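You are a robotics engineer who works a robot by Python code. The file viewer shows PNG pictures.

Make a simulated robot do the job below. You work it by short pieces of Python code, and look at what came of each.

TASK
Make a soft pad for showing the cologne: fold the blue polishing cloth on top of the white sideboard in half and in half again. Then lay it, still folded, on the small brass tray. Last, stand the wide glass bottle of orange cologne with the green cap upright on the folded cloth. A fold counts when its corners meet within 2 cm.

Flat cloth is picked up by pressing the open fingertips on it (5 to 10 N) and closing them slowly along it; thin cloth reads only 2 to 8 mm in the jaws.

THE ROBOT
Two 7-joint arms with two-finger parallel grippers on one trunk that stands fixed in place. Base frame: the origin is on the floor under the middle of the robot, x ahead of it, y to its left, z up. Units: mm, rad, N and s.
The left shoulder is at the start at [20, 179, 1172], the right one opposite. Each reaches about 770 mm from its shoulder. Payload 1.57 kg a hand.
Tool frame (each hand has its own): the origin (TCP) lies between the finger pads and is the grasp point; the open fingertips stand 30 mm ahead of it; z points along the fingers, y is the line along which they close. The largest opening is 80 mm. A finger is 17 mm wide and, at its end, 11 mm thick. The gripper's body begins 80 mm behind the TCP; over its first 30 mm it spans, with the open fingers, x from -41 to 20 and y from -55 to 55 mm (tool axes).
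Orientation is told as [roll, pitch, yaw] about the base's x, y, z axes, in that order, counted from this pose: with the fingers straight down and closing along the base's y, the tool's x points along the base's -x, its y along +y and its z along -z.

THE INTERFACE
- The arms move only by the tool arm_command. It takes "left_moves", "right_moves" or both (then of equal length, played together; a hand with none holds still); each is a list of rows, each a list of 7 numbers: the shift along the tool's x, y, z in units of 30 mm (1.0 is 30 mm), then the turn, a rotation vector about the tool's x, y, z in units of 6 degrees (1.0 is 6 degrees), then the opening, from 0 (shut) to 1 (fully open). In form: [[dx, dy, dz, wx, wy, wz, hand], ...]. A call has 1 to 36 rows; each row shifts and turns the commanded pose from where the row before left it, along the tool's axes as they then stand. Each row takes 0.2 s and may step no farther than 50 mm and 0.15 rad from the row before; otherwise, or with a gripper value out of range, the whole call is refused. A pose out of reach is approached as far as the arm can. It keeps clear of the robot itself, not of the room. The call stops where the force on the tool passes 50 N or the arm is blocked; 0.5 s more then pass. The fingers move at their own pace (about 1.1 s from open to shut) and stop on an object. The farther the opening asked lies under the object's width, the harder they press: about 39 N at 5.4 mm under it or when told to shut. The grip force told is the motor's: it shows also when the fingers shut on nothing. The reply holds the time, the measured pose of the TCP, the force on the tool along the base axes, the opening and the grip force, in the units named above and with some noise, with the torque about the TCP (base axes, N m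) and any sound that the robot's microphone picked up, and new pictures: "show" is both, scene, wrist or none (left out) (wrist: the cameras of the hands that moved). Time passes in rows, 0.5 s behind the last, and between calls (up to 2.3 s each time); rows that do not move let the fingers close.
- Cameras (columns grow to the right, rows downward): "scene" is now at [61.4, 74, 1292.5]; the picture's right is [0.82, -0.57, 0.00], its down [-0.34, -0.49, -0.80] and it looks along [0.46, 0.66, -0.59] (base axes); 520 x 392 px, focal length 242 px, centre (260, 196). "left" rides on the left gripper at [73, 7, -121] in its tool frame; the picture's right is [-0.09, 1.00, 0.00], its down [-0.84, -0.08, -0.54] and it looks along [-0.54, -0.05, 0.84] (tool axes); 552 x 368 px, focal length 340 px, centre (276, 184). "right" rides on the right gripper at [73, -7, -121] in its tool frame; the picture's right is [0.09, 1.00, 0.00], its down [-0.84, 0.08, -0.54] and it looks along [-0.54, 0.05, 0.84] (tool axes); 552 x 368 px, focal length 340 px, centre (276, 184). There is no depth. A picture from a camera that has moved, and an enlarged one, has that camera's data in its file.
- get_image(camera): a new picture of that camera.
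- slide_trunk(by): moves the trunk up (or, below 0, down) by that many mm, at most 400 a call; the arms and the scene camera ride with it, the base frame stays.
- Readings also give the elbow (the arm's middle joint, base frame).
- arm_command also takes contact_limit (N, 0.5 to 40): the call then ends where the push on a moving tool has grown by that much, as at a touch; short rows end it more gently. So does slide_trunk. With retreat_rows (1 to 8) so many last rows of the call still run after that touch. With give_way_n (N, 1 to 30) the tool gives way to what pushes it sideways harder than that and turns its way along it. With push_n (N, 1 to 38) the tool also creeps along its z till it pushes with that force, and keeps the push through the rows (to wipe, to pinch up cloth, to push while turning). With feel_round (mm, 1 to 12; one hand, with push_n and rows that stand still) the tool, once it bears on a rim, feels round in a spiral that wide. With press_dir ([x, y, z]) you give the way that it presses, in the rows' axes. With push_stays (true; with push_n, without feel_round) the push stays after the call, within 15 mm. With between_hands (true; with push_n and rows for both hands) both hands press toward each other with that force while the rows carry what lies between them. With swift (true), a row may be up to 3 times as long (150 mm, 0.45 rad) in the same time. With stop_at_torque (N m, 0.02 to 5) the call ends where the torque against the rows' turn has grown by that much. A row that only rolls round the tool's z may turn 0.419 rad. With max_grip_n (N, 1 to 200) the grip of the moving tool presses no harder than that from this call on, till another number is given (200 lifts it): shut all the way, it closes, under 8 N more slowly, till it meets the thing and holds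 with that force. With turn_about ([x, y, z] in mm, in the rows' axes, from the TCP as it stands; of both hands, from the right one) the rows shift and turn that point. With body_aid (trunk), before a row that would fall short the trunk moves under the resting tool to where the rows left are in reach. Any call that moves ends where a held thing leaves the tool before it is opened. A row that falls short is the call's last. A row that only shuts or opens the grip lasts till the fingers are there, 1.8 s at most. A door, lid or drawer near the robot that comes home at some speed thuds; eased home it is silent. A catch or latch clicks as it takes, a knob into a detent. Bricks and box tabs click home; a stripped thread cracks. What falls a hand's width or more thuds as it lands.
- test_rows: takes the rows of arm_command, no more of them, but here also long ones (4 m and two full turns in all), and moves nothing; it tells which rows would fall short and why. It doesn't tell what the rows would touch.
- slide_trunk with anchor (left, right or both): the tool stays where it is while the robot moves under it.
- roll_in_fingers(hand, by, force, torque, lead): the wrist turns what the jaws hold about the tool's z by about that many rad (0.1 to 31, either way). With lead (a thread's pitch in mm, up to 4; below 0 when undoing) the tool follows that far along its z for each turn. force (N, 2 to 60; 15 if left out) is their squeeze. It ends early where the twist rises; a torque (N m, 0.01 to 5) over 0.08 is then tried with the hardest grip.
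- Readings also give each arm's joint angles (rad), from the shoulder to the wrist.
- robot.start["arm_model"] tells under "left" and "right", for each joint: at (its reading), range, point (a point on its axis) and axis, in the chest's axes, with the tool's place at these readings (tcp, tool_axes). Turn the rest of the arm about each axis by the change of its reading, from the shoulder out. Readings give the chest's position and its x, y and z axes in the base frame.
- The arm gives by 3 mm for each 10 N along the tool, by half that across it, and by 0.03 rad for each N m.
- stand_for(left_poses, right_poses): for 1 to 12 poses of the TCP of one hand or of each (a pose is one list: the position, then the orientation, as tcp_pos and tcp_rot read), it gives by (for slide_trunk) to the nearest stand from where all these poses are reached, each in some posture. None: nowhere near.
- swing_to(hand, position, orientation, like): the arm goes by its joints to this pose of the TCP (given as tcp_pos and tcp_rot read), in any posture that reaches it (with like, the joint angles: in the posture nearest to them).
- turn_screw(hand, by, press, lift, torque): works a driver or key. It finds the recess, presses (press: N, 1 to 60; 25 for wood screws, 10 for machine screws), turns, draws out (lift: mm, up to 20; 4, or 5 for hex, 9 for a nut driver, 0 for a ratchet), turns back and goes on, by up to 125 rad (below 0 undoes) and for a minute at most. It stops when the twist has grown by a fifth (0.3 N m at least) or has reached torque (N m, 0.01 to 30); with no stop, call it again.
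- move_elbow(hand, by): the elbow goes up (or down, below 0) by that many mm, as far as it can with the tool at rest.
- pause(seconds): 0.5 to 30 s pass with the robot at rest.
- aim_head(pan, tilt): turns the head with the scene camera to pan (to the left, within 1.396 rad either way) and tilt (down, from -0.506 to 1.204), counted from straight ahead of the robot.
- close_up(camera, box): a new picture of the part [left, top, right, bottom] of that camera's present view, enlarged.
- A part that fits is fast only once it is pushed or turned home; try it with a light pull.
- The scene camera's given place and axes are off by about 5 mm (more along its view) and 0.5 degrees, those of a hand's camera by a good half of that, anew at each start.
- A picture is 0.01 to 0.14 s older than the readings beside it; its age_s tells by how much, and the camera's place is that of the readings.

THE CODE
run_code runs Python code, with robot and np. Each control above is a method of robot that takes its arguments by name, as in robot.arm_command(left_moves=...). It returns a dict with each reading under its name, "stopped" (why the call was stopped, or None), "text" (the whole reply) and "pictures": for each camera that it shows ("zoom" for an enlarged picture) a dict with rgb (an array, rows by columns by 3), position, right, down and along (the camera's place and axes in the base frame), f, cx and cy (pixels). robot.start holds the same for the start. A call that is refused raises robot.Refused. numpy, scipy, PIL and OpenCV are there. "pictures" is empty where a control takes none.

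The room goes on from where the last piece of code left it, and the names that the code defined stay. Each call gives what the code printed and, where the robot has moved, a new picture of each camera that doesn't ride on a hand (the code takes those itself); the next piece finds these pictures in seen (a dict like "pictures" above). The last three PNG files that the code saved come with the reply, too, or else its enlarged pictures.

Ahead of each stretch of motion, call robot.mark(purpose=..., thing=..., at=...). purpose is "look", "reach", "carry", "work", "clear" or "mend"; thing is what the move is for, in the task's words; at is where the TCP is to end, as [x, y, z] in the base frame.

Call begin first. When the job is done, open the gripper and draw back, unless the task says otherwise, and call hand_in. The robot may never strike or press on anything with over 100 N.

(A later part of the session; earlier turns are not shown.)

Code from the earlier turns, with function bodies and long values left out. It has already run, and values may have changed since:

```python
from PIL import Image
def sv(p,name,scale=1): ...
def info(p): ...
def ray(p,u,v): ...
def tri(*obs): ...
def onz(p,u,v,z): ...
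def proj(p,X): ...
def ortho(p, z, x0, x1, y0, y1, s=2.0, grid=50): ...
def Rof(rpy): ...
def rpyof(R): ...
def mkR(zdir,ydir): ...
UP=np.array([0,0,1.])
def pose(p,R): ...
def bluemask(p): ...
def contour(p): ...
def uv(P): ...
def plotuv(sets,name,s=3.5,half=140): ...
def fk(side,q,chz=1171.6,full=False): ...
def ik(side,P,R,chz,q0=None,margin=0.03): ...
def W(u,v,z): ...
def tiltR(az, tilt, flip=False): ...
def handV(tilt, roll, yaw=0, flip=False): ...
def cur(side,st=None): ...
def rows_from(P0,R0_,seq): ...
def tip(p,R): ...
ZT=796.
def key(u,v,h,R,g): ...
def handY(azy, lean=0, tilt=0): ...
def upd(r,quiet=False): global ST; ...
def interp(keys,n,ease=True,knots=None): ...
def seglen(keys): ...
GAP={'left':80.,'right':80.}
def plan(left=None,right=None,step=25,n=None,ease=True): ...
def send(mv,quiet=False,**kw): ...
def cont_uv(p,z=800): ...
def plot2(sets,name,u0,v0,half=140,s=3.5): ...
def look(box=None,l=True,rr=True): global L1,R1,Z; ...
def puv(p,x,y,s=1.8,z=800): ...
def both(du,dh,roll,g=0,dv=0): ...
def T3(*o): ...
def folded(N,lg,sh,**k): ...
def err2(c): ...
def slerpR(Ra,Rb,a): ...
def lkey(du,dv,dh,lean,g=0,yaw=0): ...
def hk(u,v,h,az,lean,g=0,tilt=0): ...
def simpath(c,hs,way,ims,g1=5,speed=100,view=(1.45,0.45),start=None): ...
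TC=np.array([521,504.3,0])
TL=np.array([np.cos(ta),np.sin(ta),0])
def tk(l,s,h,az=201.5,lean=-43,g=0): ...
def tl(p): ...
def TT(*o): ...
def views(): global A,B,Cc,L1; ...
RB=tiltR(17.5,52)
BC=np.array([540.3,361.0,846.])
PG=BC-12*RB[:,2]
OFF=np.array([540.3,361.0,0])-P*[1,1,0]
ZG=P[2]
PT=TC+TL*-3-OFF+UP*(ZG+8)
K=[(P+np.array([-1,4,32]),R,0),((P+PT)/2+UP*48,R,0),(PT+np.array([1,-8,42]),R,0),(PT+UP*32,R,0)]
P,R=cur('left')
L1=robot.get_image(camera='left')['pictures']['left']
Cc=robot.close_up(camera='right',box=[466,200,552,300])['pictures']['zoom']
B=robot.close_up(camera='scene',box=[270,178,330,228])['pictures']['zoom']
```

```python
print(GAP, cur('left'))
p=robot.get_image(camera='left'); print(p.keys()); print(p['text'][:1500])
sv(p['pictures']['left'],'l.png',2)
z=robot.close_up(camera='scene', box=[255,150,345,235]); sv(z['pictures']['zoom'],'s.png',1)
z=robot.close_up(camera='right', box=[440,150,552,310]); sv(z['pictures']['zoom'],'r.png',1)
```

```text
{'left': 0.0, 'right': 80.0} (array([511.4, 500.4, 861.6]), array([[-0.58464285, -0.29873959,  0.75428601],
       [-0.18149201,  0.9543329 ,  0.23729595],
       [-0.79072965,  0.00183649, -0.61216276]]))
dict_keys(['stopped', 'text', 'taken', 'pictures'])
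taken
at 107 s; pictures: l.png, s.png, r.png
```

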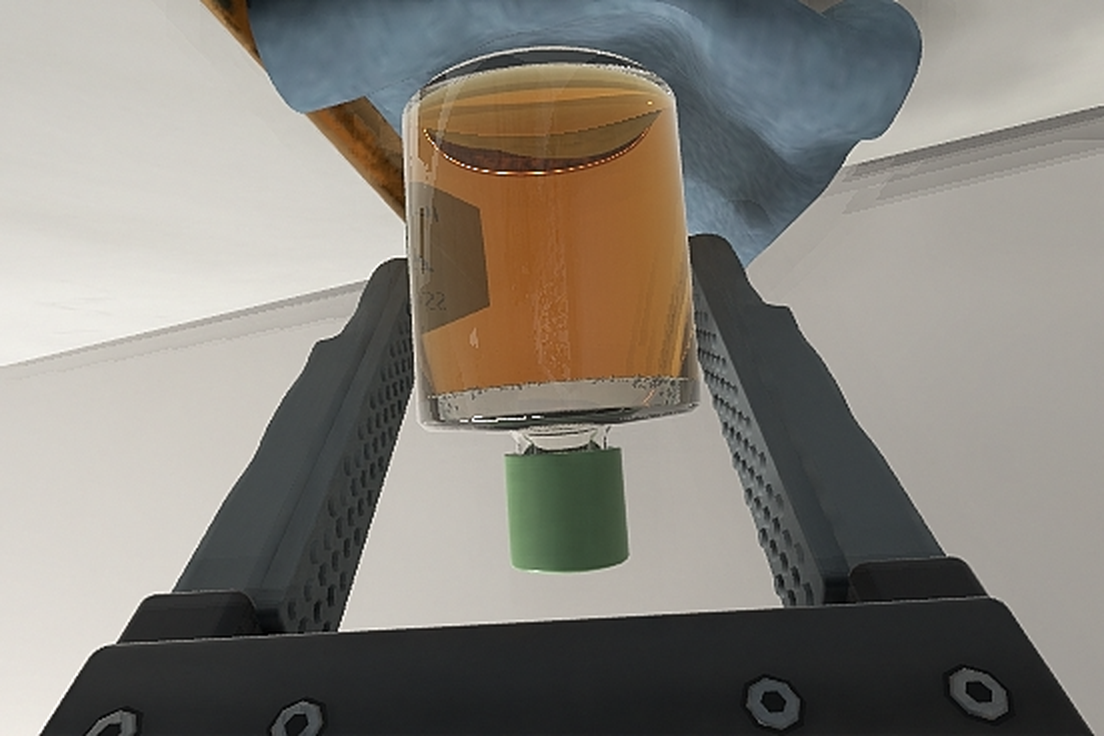

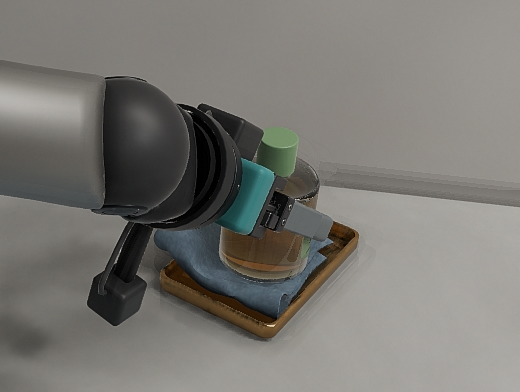

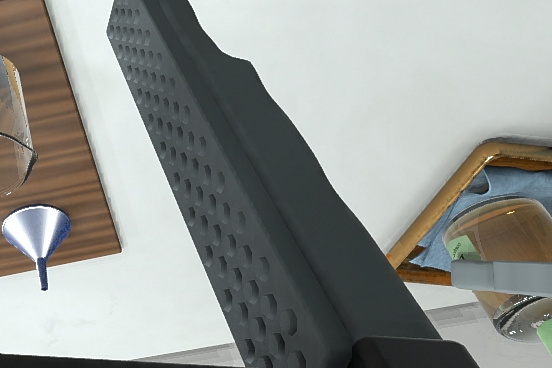

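```python
r=upd(robot.pause(seconds=0.6)); print(r['text'][:1500])
```

```text
t 107.2 stopped None chest [0.6, 0.0, 1175.8]
left tcp [510.9 500.7 861.4] rot [0.003, -0.912, 0.301] tip uvh [ 69.5 174.5  47. ] F [0.3, -0.5, -0.6] gap 58.7 grip 22.8 q [0.82, 1.271, -1.255, 1.386, 0.525, -0.417, 1.124]
right tcp [ 391.4   29.9 1031.6] rot [-0.005, -0.14, 0.352] tip uvh [ 314.9 -256.8  205.9] F [-0.3, -0.4, -0.3] gap 79.9 grip 0.1 q [1.703, 0.312, -1.515, 1.751, -1.552, 1.583, -2.051]
time: 107.2
left_tcp_pos: [510.9, 500.7, 861.4]
left_tcp_rot: [0.003, -0.912, 0.301]
left_wrist_force: [0.3, -0.5, -0.6]
left_mean force: [0.39, -0.4, -0.58]
left_wrist_torque: [-0.04, -0.04, 0.0]
left_finger_gap: 58.7
left_gripper_force: 22.8
left_joint angles: [0.82, 1.271, -1.255, 1.386, 0.525, -0.417, 1.124]
left_elbow: [109.6, 450.8, 1105.0]
right_tcp_pos: [391.4, 29.9, 1031.6]
right_tcp_rot: [-0.005, -0.14, 0.352]
right_wrist_force: [-0.3, -0.4, -0.3]
right_mean force: [0.39, 0.21, 0.33]
right_wrist_torque: [-0.02, -0.01, -0.03]
right_finger_gap: 79.9
right_gripper_force: 0.1
right_joint angles: [1.703, 0.312, -1.515, 1.751, -1.552, 1.583, -2.051]
right_elbow: [300.7, -241.5, 1213.3]
trunk travel left (down, up): [-230.0, 340.0]
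chest position: [0.6, 0.0, 1175.8]
chest axes: [[1.0, 0.0, -0.0001], [0.0, 1.0, 0.0], [0.0001, 0.0, 1.0]]
head pan, tilt: [0.963, 0.637]
at 107 s; pictures: scene
```

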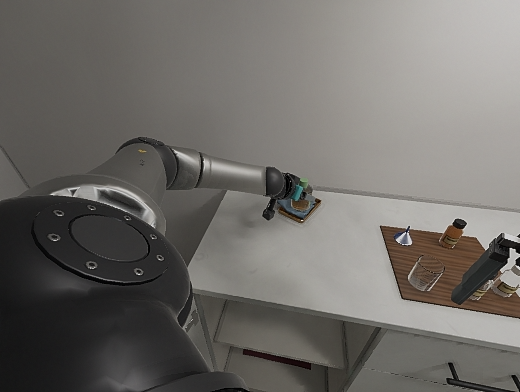

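```python
P,R=cur('left')
robot.mark(purpose='clear',thing='wide glass bottle of orange cologne with the green cap',at=[float(x) for x in P+np.array([0,0,-0.8])])
d=R.T@np.array([0,0,-0.8])/30
rows=[[*map(float,d),0,0,0,0],[0,0,0,0,0,0,0],[0,0,0,0,0,0,1.0]]
r=send(dict(left_moves=rows))
p=robot.get_image(camera='left');sv(p['pictures']['left'],'l.png',2)
z=robot.close_up(camera='scene', box=[255,150,345,235]); sv(z['pictures']['zoom'],'s.png',2)
z=robot.close_up(camera='right', box=[466,200,552,320]); sv(z['pictures']['zoom'],'r.png',2)
```

```text
t 108.3 stopped None chest [0.5, 0.0, 1175.8]
left tcp [509.8 500.4 860.1] rot [0.003, -0.912, 0.301] tip uvh [ 68.9 173.5  45.7] F [0.1, 0.4, -0.8] gap 80.0 grip 0.2 q [0.817, 1.271, -1.255, 1.382, 0.522, -0.415, 1.127]
right tcp [ 391.4   30.  1031.6] rot [-0.005, -0.14, 0.352] tip uvh [ 314.8 -256.7  205.9] F [-0.4, 0.1, 0.0] gap 79.9 grip 0.1 q [1.703, 0.312, -1.515, 1.751, -1.552, 1.583, -2.051]
at 108 s; pictures: scene, l.png, s.png, r.png
```

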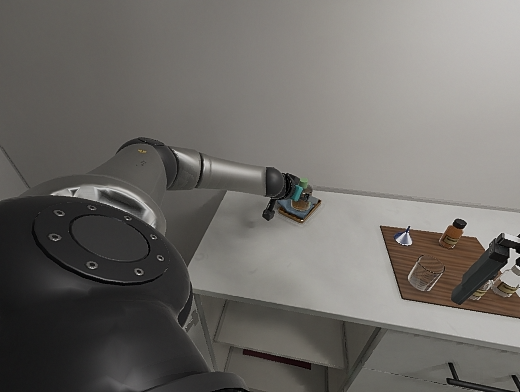

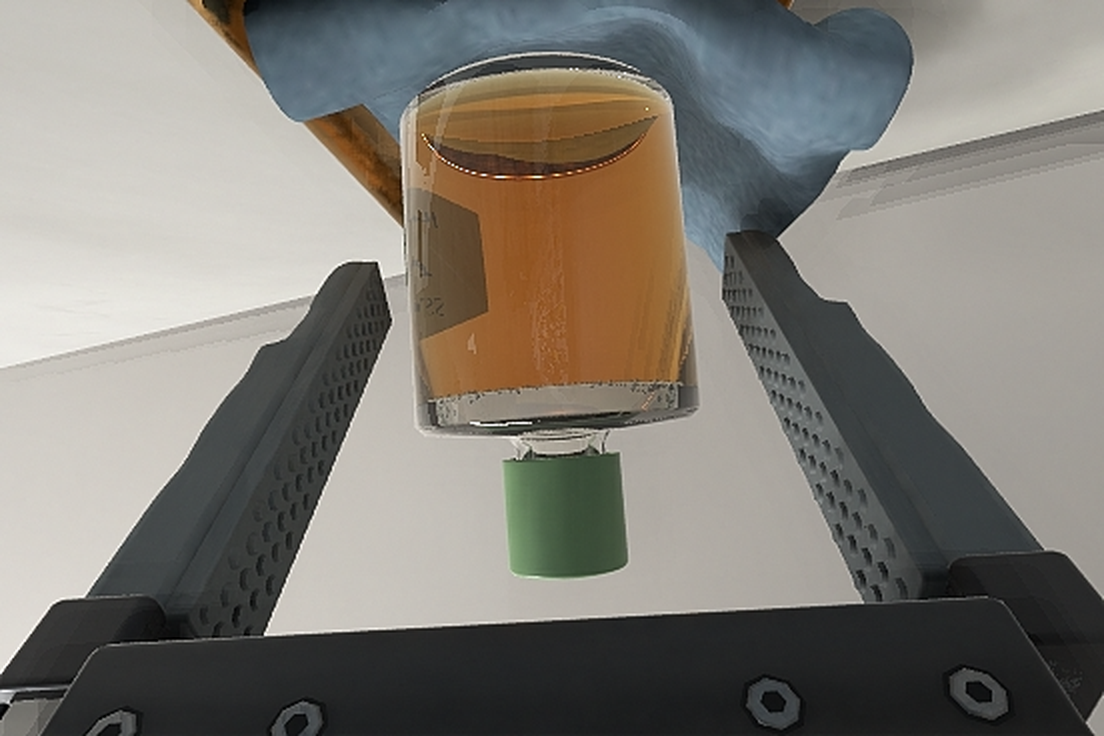

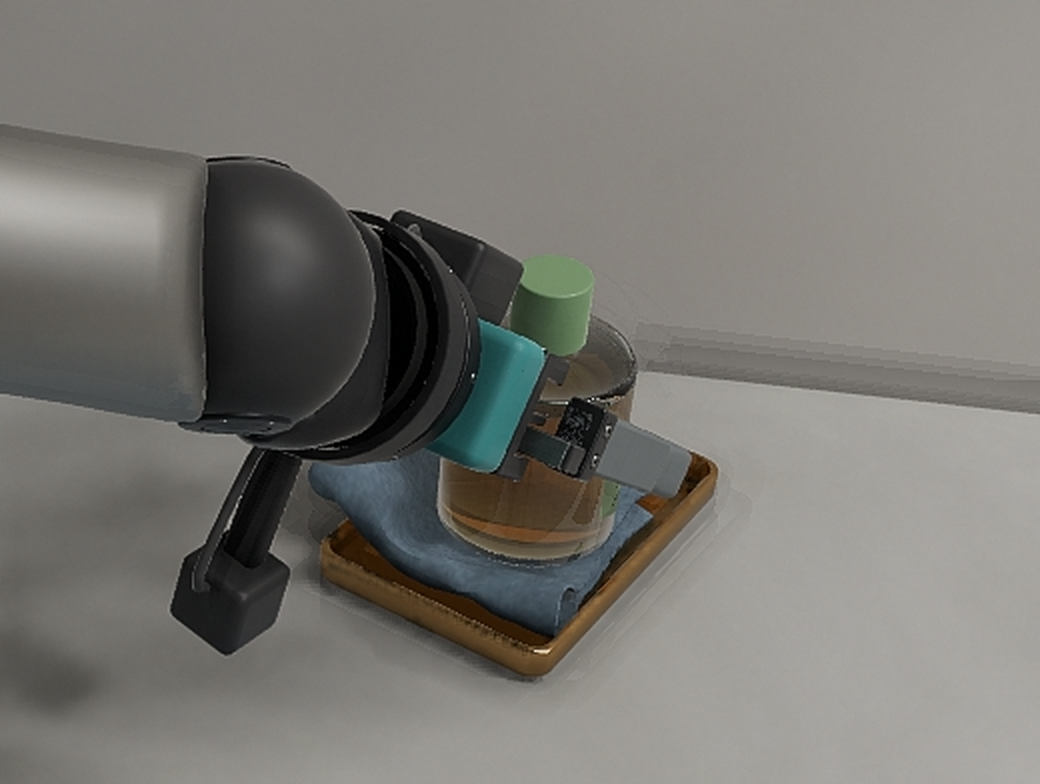

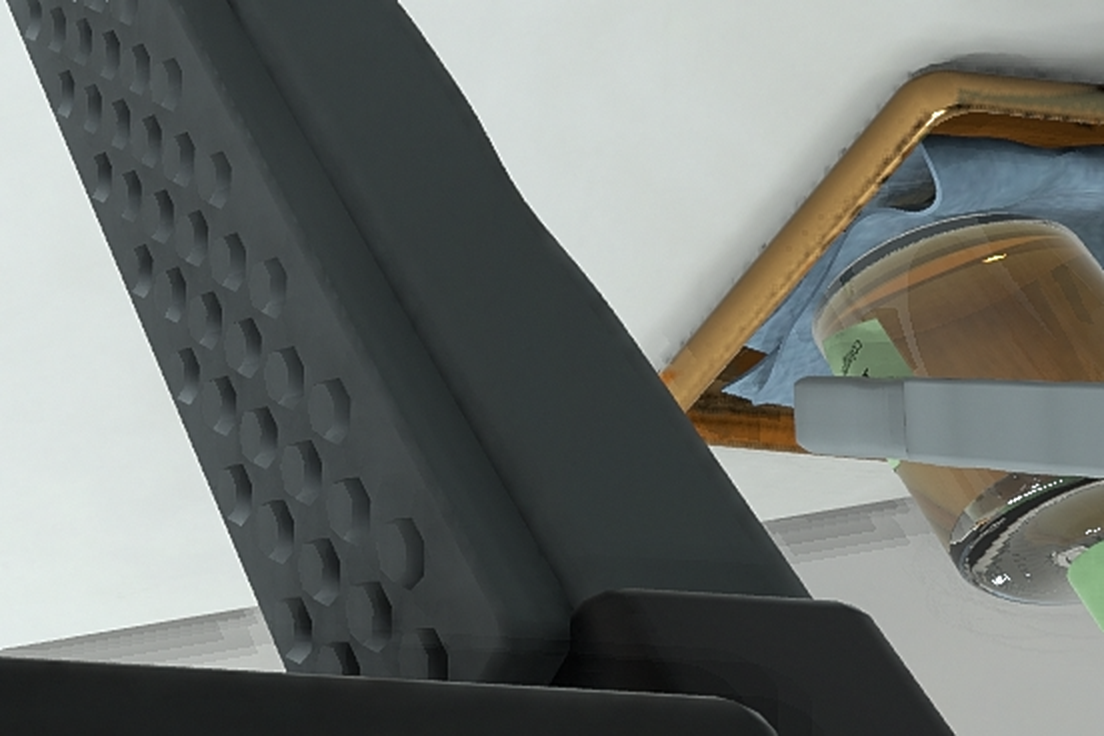

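```python
P,R=cur('left')
Pe=P-125*R[:,2]
mv=plan(left=[(Pe,R,80)],step=20)
print(np.round(mv['left_moves'],2), Pe)
t=robot.test_rows(**mv); print(t['text'])
```

```text
[[-0.    0.   -0.39  0.    0.   -0.    1.  ]
 [-0.    0.   -0.6   0.    0.    0.    1.  ]
 [-0.   -0.   -0.72  0.    0.    0.    1.  ]
 [ 0.   -0.   -0.76  0.    0.    0.    1.  ]
 [-0.   -0.   -0.72  0.    0.    0.    1.  ]
 [-0.    0.   -0.6   0.    0.    0.    1.  ]
 [-0.    0.   -0.39  0.    0.    0.    1.  ]] [415.51424855 470.73800648 936.6203451 ]
every row is in reach
at 108 s; pictures: scene
```

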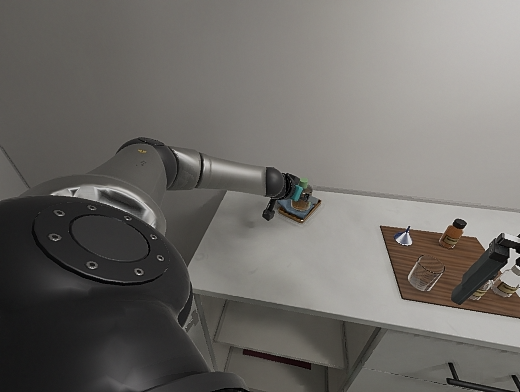

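```python
robot.mark(purpose='clear',thing='wide glass bottle of orange cologne with the green cap',at=[float(x) for x in Pe])
r=send(mv)
LF=robot.get_image(camera='left')['pictures']['left'];sv(LF,'l.png',2)
SF=robot.close_up(camera='scene', box=[262,165,342,228])['pictures']['zoom']; sv(SF,'s.png',2)
RF=robot.close_up(camera='right', box=[466,200,552,320])['pictures']['zoom']; sv(RF,'r.png',2)
```

```text
t 110.2 stopped None chest [0.6, 0.1, 1175.8]
left tcp [417.7 474.  935.4] rot [0.003, -0.912, 0.301] tip uvh [ 23.6  89.  121. ] F [0.8, 0.3, 0.6] gap 80.0 grip 0.1 q [0.731, 1.682, -1.204, 1.96, 0.405, -0.56, 1.401]
right tcp [ 391.4   30.1 1031.5] rot [-0.002, -0.135, 0.35] tip uvh [ 314.6 -256.7  205.8] F [0.6, -0.9, -0.3] gap 79.9 grip 0.0 q [1.703, 0.312, -1.515, 1.751, -1.552, 1.583, -2.051]
at 110 s; pictures: scene, l.png, s.png, r.png
```

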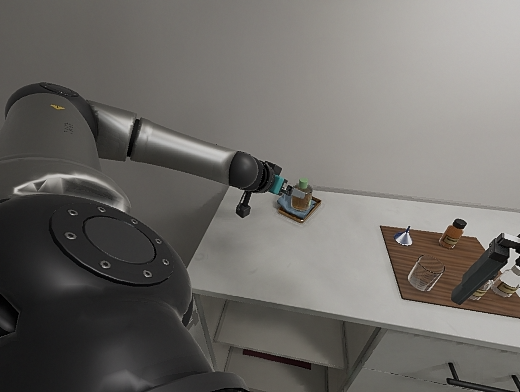

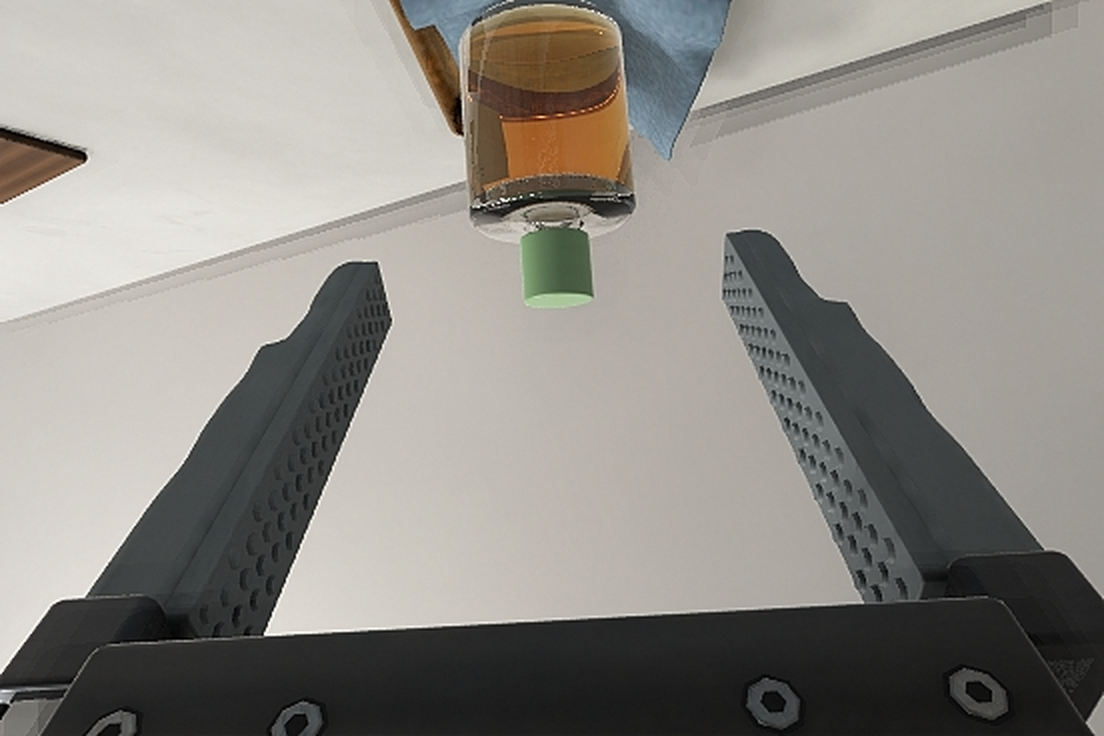

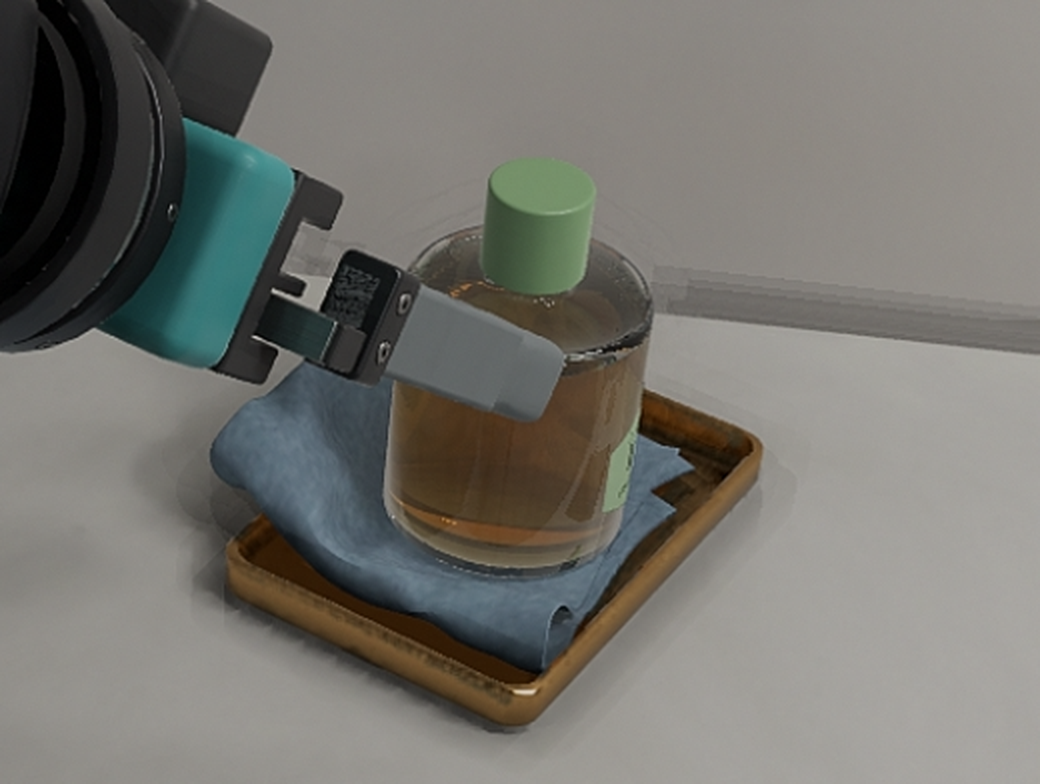

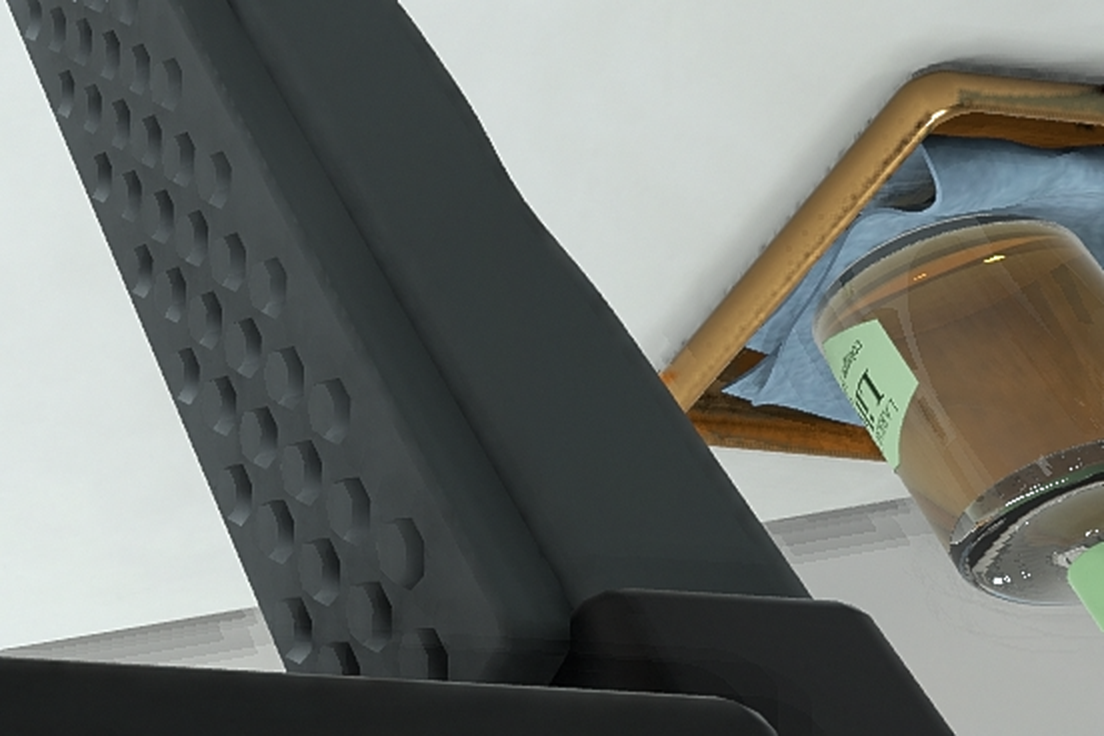

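```python
S2=robot.close_up(camera='scene', box=[300,192,326,212])['pictures']['zoom']; sv(S2,'s.png',2)
R2=robot.close_up(camera='right', box=[500,235,545,275])['pictures']['zoom']; sv(R2,'r.png',2)
L2=robot.close_up(camera='left', box=[180,0,400,160])['pictures']['zoom']; sv(L2,'l.png',2)
```

```text
at 110 s; pictures: s.png, r.png, l.png
```

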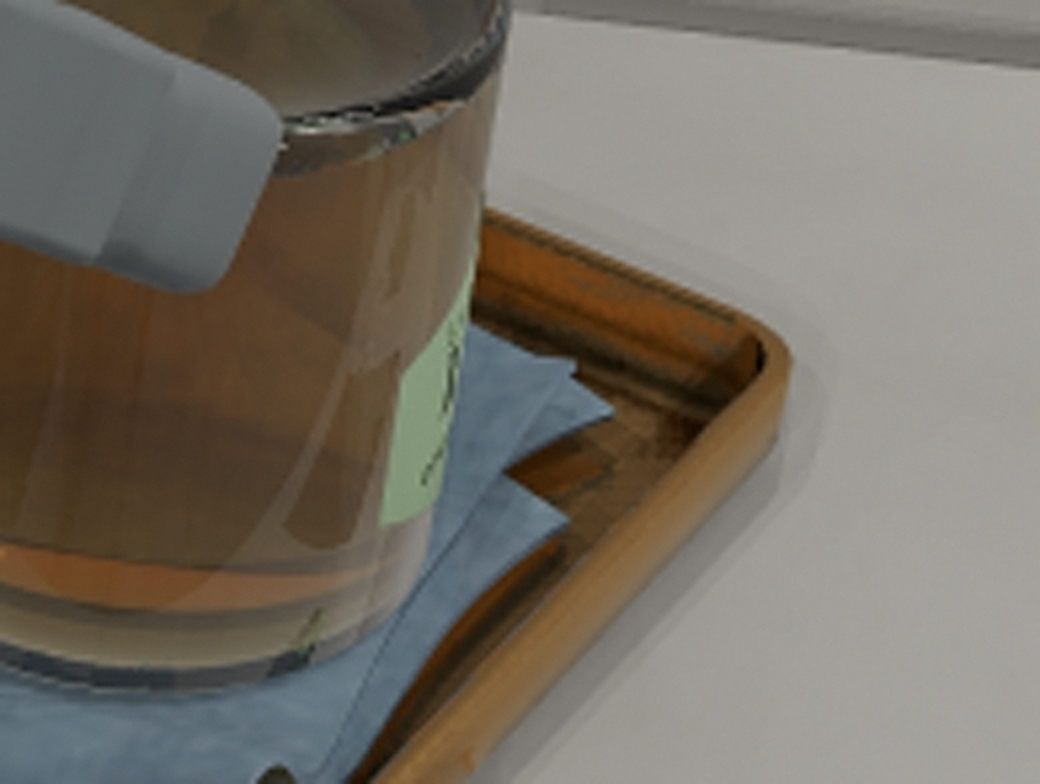

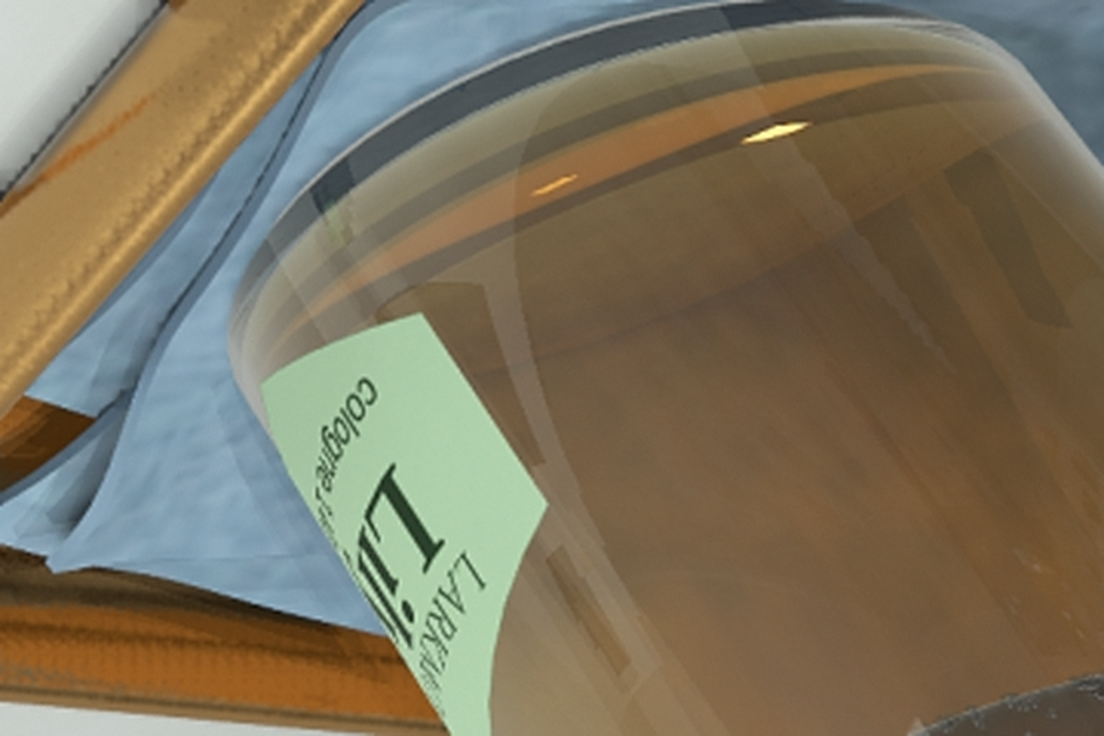

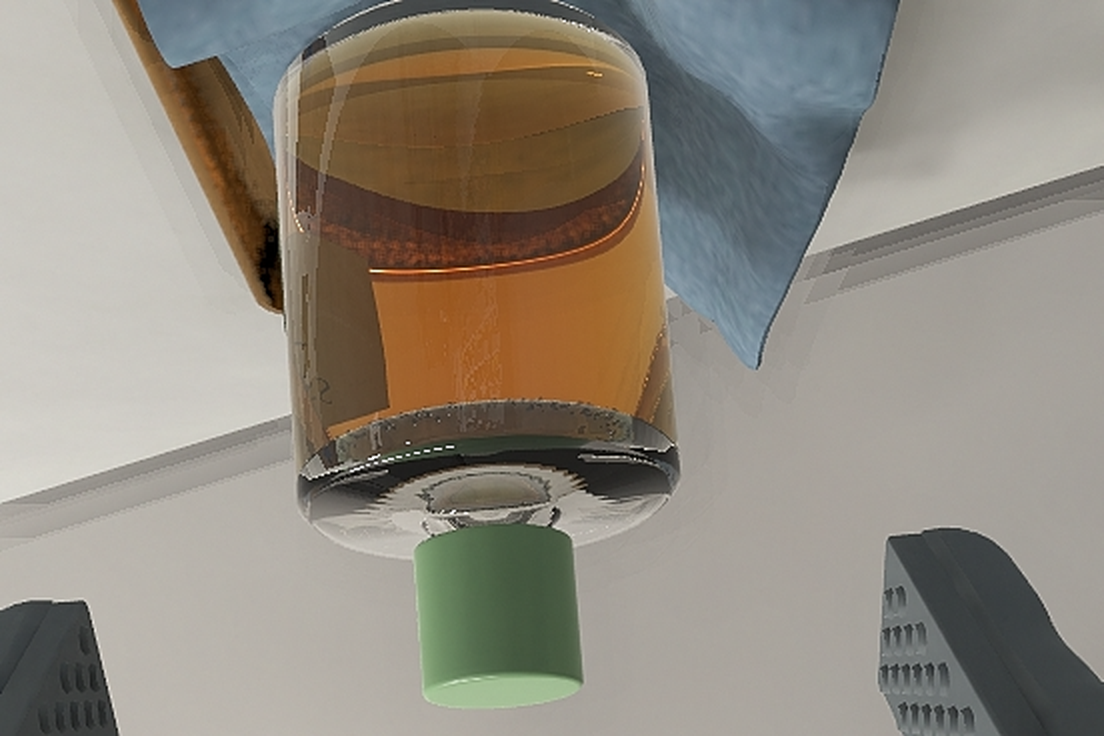

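```python
NL,e1=TT((S2,576/2,360/2),(RF,752/2,405/2)); NR,e2=TT((S2,614/2,411/2),(RF,720/2,392/2))
print(NL,e1,NR,e2)
for h in (7,9,11,13):
    FL=tl(onz(S2,569/2,520/2,ZT+h)); print(h,FL,np.linalg.norm(np.array(FL)-NL).round(1),np.linalg.norm(np.array(FL)-NR).round(1))
# lean: cap top centre against the body's silhouette
ct,e=tri((SF,541/2,187/2),(L2,503/2,691/2));print('cap',ct,e,tl(ct))
def plane(p,a,b):
    d1=ray(p,*a)[1];d2=ray(p,*b)[1];n=np.cross(d1,d2);return n/np.linalg.norm(n)
n1=plane(L2,(276/2,130/2),(296/2,470/2));n2=plane(L2,(648/2,100/2),(678/2,440/2))
n3=plane(SF,(391/2,400/2),(385/2,500/2));n4=plane(SF,(652/2,320/2),(622/2,520/2))
for n in(n1,n2,n3,n4):print(np.degrees(np.arcsin(n[2])).round(1))
ax=np.linalg.svd(np.array([n1,n2,n3,n4]))[2][-1];print(ax,np.degrees(np.arccos(abs(ax[2]))))
W=robot.close_up(camera='scene',box=[200,150,520,392])['pictures']['zoom'];sv(W,'w.png',2)
```

```text
[37.9 29.4 18.3] [0.5, 0.5] [41.2 33.1 11.9] [0.9, 0.9]
7 [27.  36.1  7. ] 17.1 15.3
9 [24.6 37.1  9. ] 18.0 17.3
11 [22.2 38.1 11. ] 19.4 19.7
13 [19.8 39.1 13. ] 21.2 22.3
cap [517.1 502.5 905.9] [1.4, 1.4] [ -4.2   0.6 109.9]
-0.3
0.1
-1.7
-0.4
[-0.04073154 -0.01406193  0.99907117] 2.4696720364346905
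at 110 s; pictures: w.png
```

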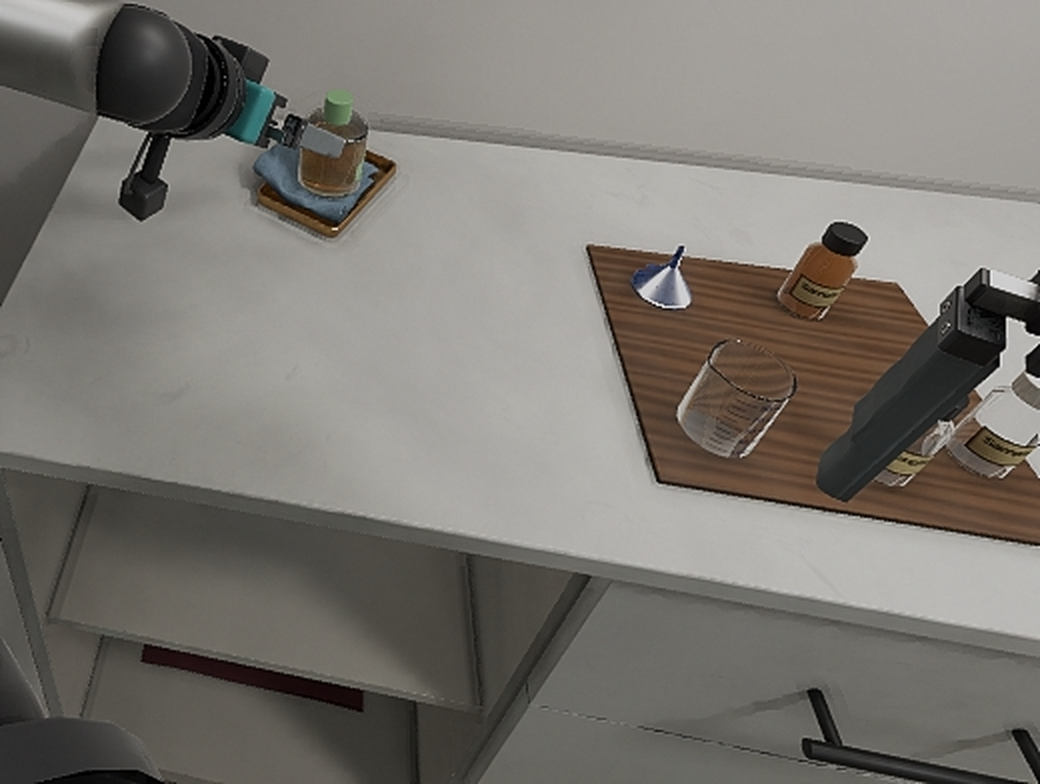

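```python
R3=robot.close_up(camera='right', box=[488,245,518,275])['pictures']['zoom']; sv(R3,'r.png',2)
oR=np.array(R2['position'],float)
n=plane(R2,(97/2,417/2),(27/2,397/2))
o,d=ray(S2,569/2,520/2);X=o+d*((oR-o)@n)/(d@n);FL=np.array(tl(X));print('FL',FL,'in R3',proj(R3,X)*2)
o,d=ray(S2,505/2,472/2);X2=o+d*((oR-o)@n)/(d@n);print('notch',tl(X2))
print(np.linalg.norm(FL-NL).round(1),np.linalg.norm(FL-NR).round(1),np.linalg.norm(NL-NR).round(1))
sv(B,'b.png',2);print(B['position'],S2['position'])
for X_ in (X,):print(proj(B,X_)*2)
```

```text
FL [36.9 31.9 -1.3] in R3 [179.8173934 244.3792904]
notch [33.7 25.5  3.7]
19.8 13.9 8.1
[  61.4   73.9 1297.4] [  61.6   74.1 1297.4]
[747.52271144 439.12924073]
at 110 s; pictures: r.png, b.png
```

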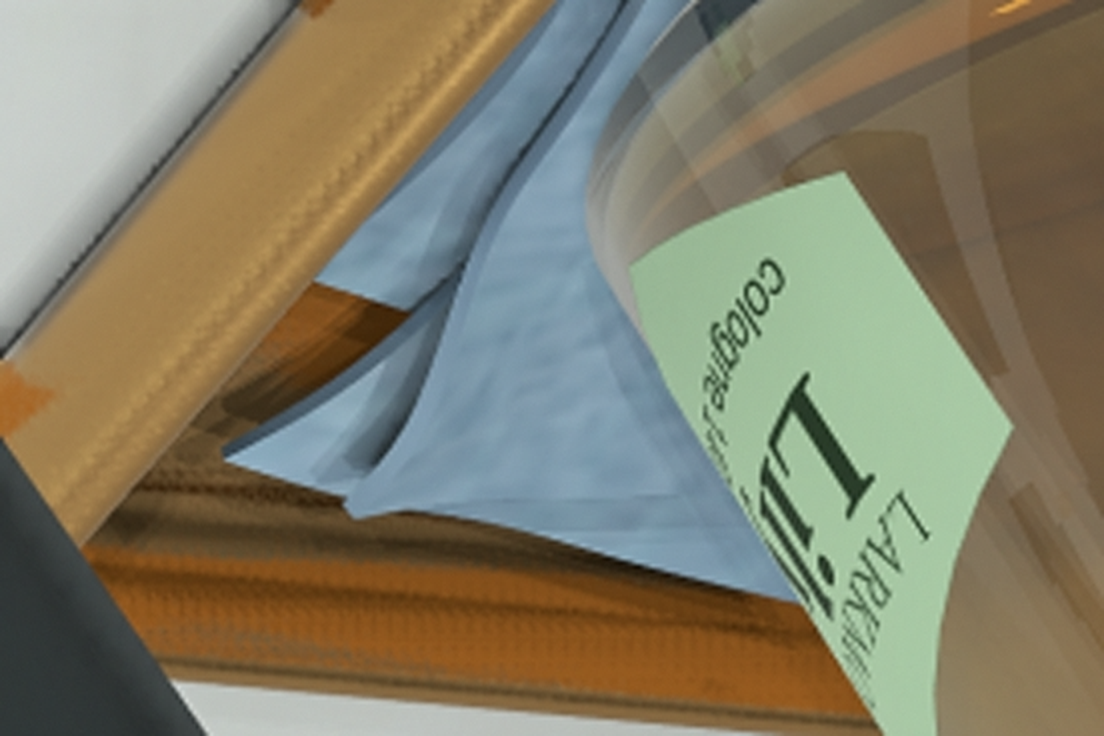

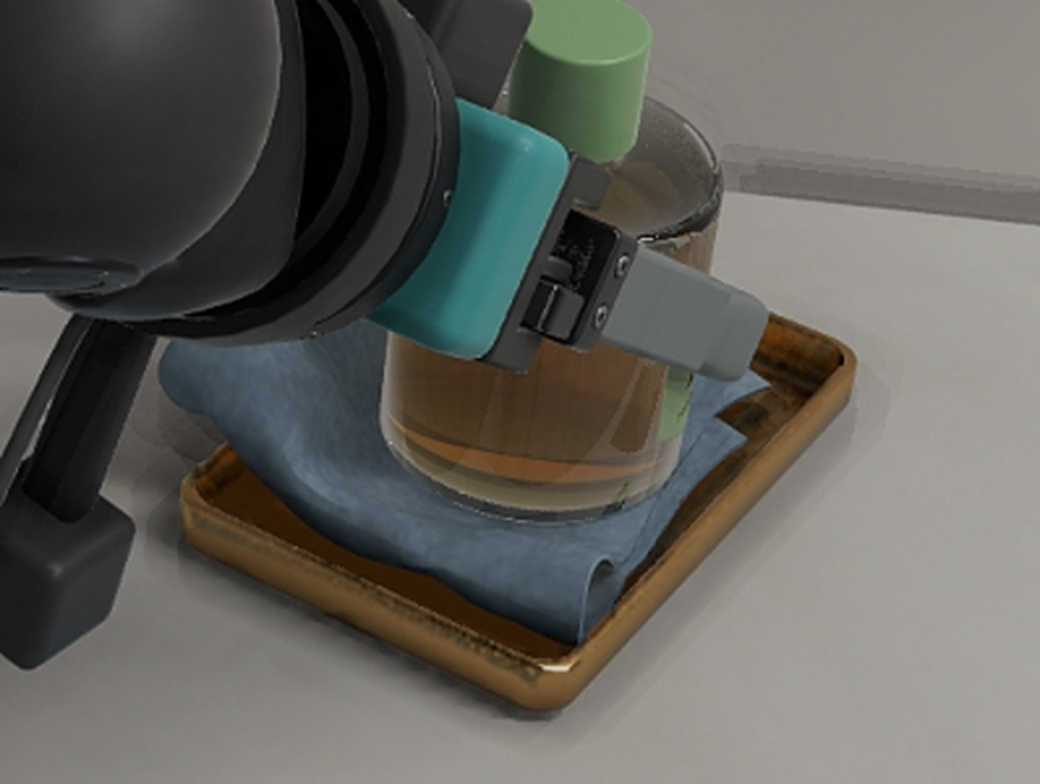

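```python
pairs=[((573/2,361/2),(350/2,516/2)),((614/2,411/2),(222/2,458/2))]
offs=[]
for a,b in pairs:
    o1,d1=ray(S2,*a);o2,d2=ray(R3,*b);nn=np.cross(d1,d2);nn/=np.linalg.norm(nn);g=((o1-o2)@nn)*nn;offs.append(g);print('gap',g.round(2))
off=np.mean(offs,0)
R3c=dict(R3);R3c['position']=np.array(R3['position'],float)+off
pts=[]
for a,b in pairs:
    x,e=TT((S2,*a),(R3c,*b));pts.append(np.array(x));print(x,e)
print('notch',TT((S2,505/2,472/2),(R3c,408/2,311/2)))
from PIL import ImageDraw
im=Image.fromarray(R3['rgb'].astype(np.uint8)).resize((1104,736),Image.LANCZOS);dr=ImageDraw.Draw(im)
edge=[(505,472),(537,496),(569,520),(520,555),(470,605),(430,655),(390,720)]
for h,c in((3,'red'),(6,'yellow'),(9,'lime'),(12,'magenta')):
    q=[tuple(proj(R3c,onz(S2,u/2,v/2,ZT+h))*2) for u,v in edge];dr.line(q,fill=c,width=1)
im.save('r.png')
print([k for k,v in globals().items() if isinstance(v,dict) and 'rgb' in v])
```

```text
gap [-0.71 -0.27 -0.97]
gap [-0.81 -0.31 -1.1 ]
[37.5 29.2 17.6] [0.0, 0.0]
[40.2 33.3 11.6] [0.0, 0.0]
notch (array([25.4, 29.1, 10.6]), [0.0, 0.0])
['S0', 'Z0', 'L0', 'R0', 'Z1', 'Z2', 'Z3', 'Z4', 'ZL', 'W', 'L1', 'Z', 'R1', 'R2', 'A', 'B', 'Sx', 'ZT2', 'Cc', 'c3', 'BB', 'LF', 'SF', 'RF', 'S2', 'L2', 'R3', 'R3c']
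at 110 s; pictures: r.png
```

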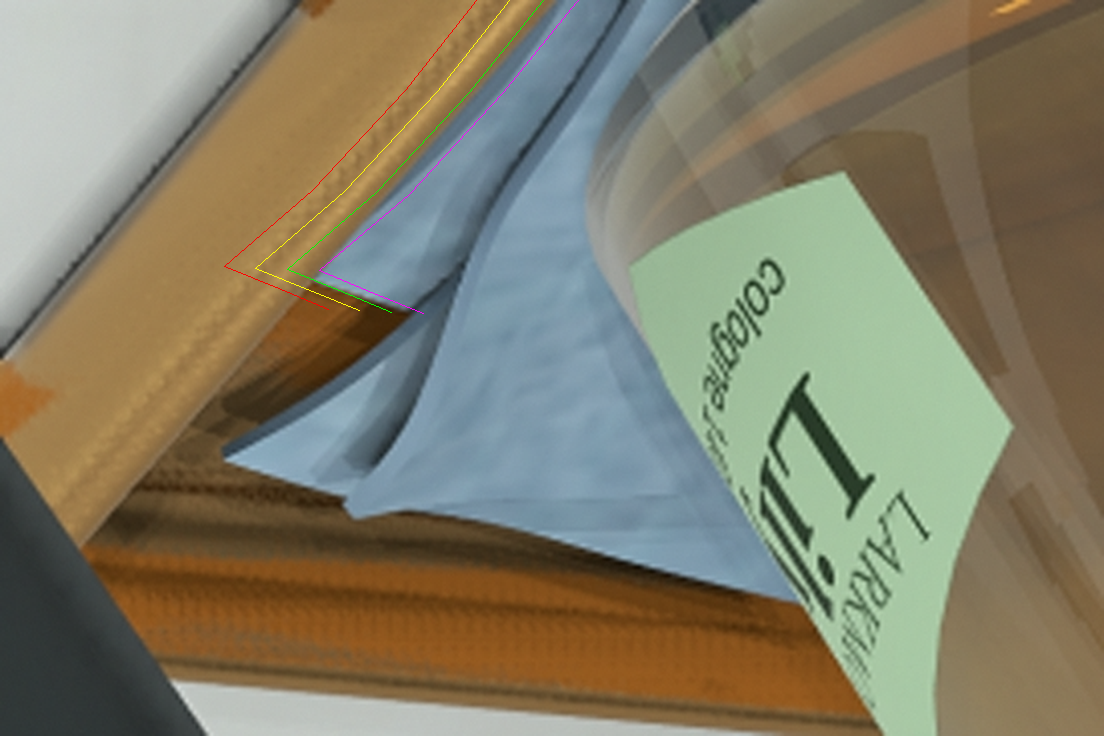

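Request:
hand_in()

```text
Handed in.
```

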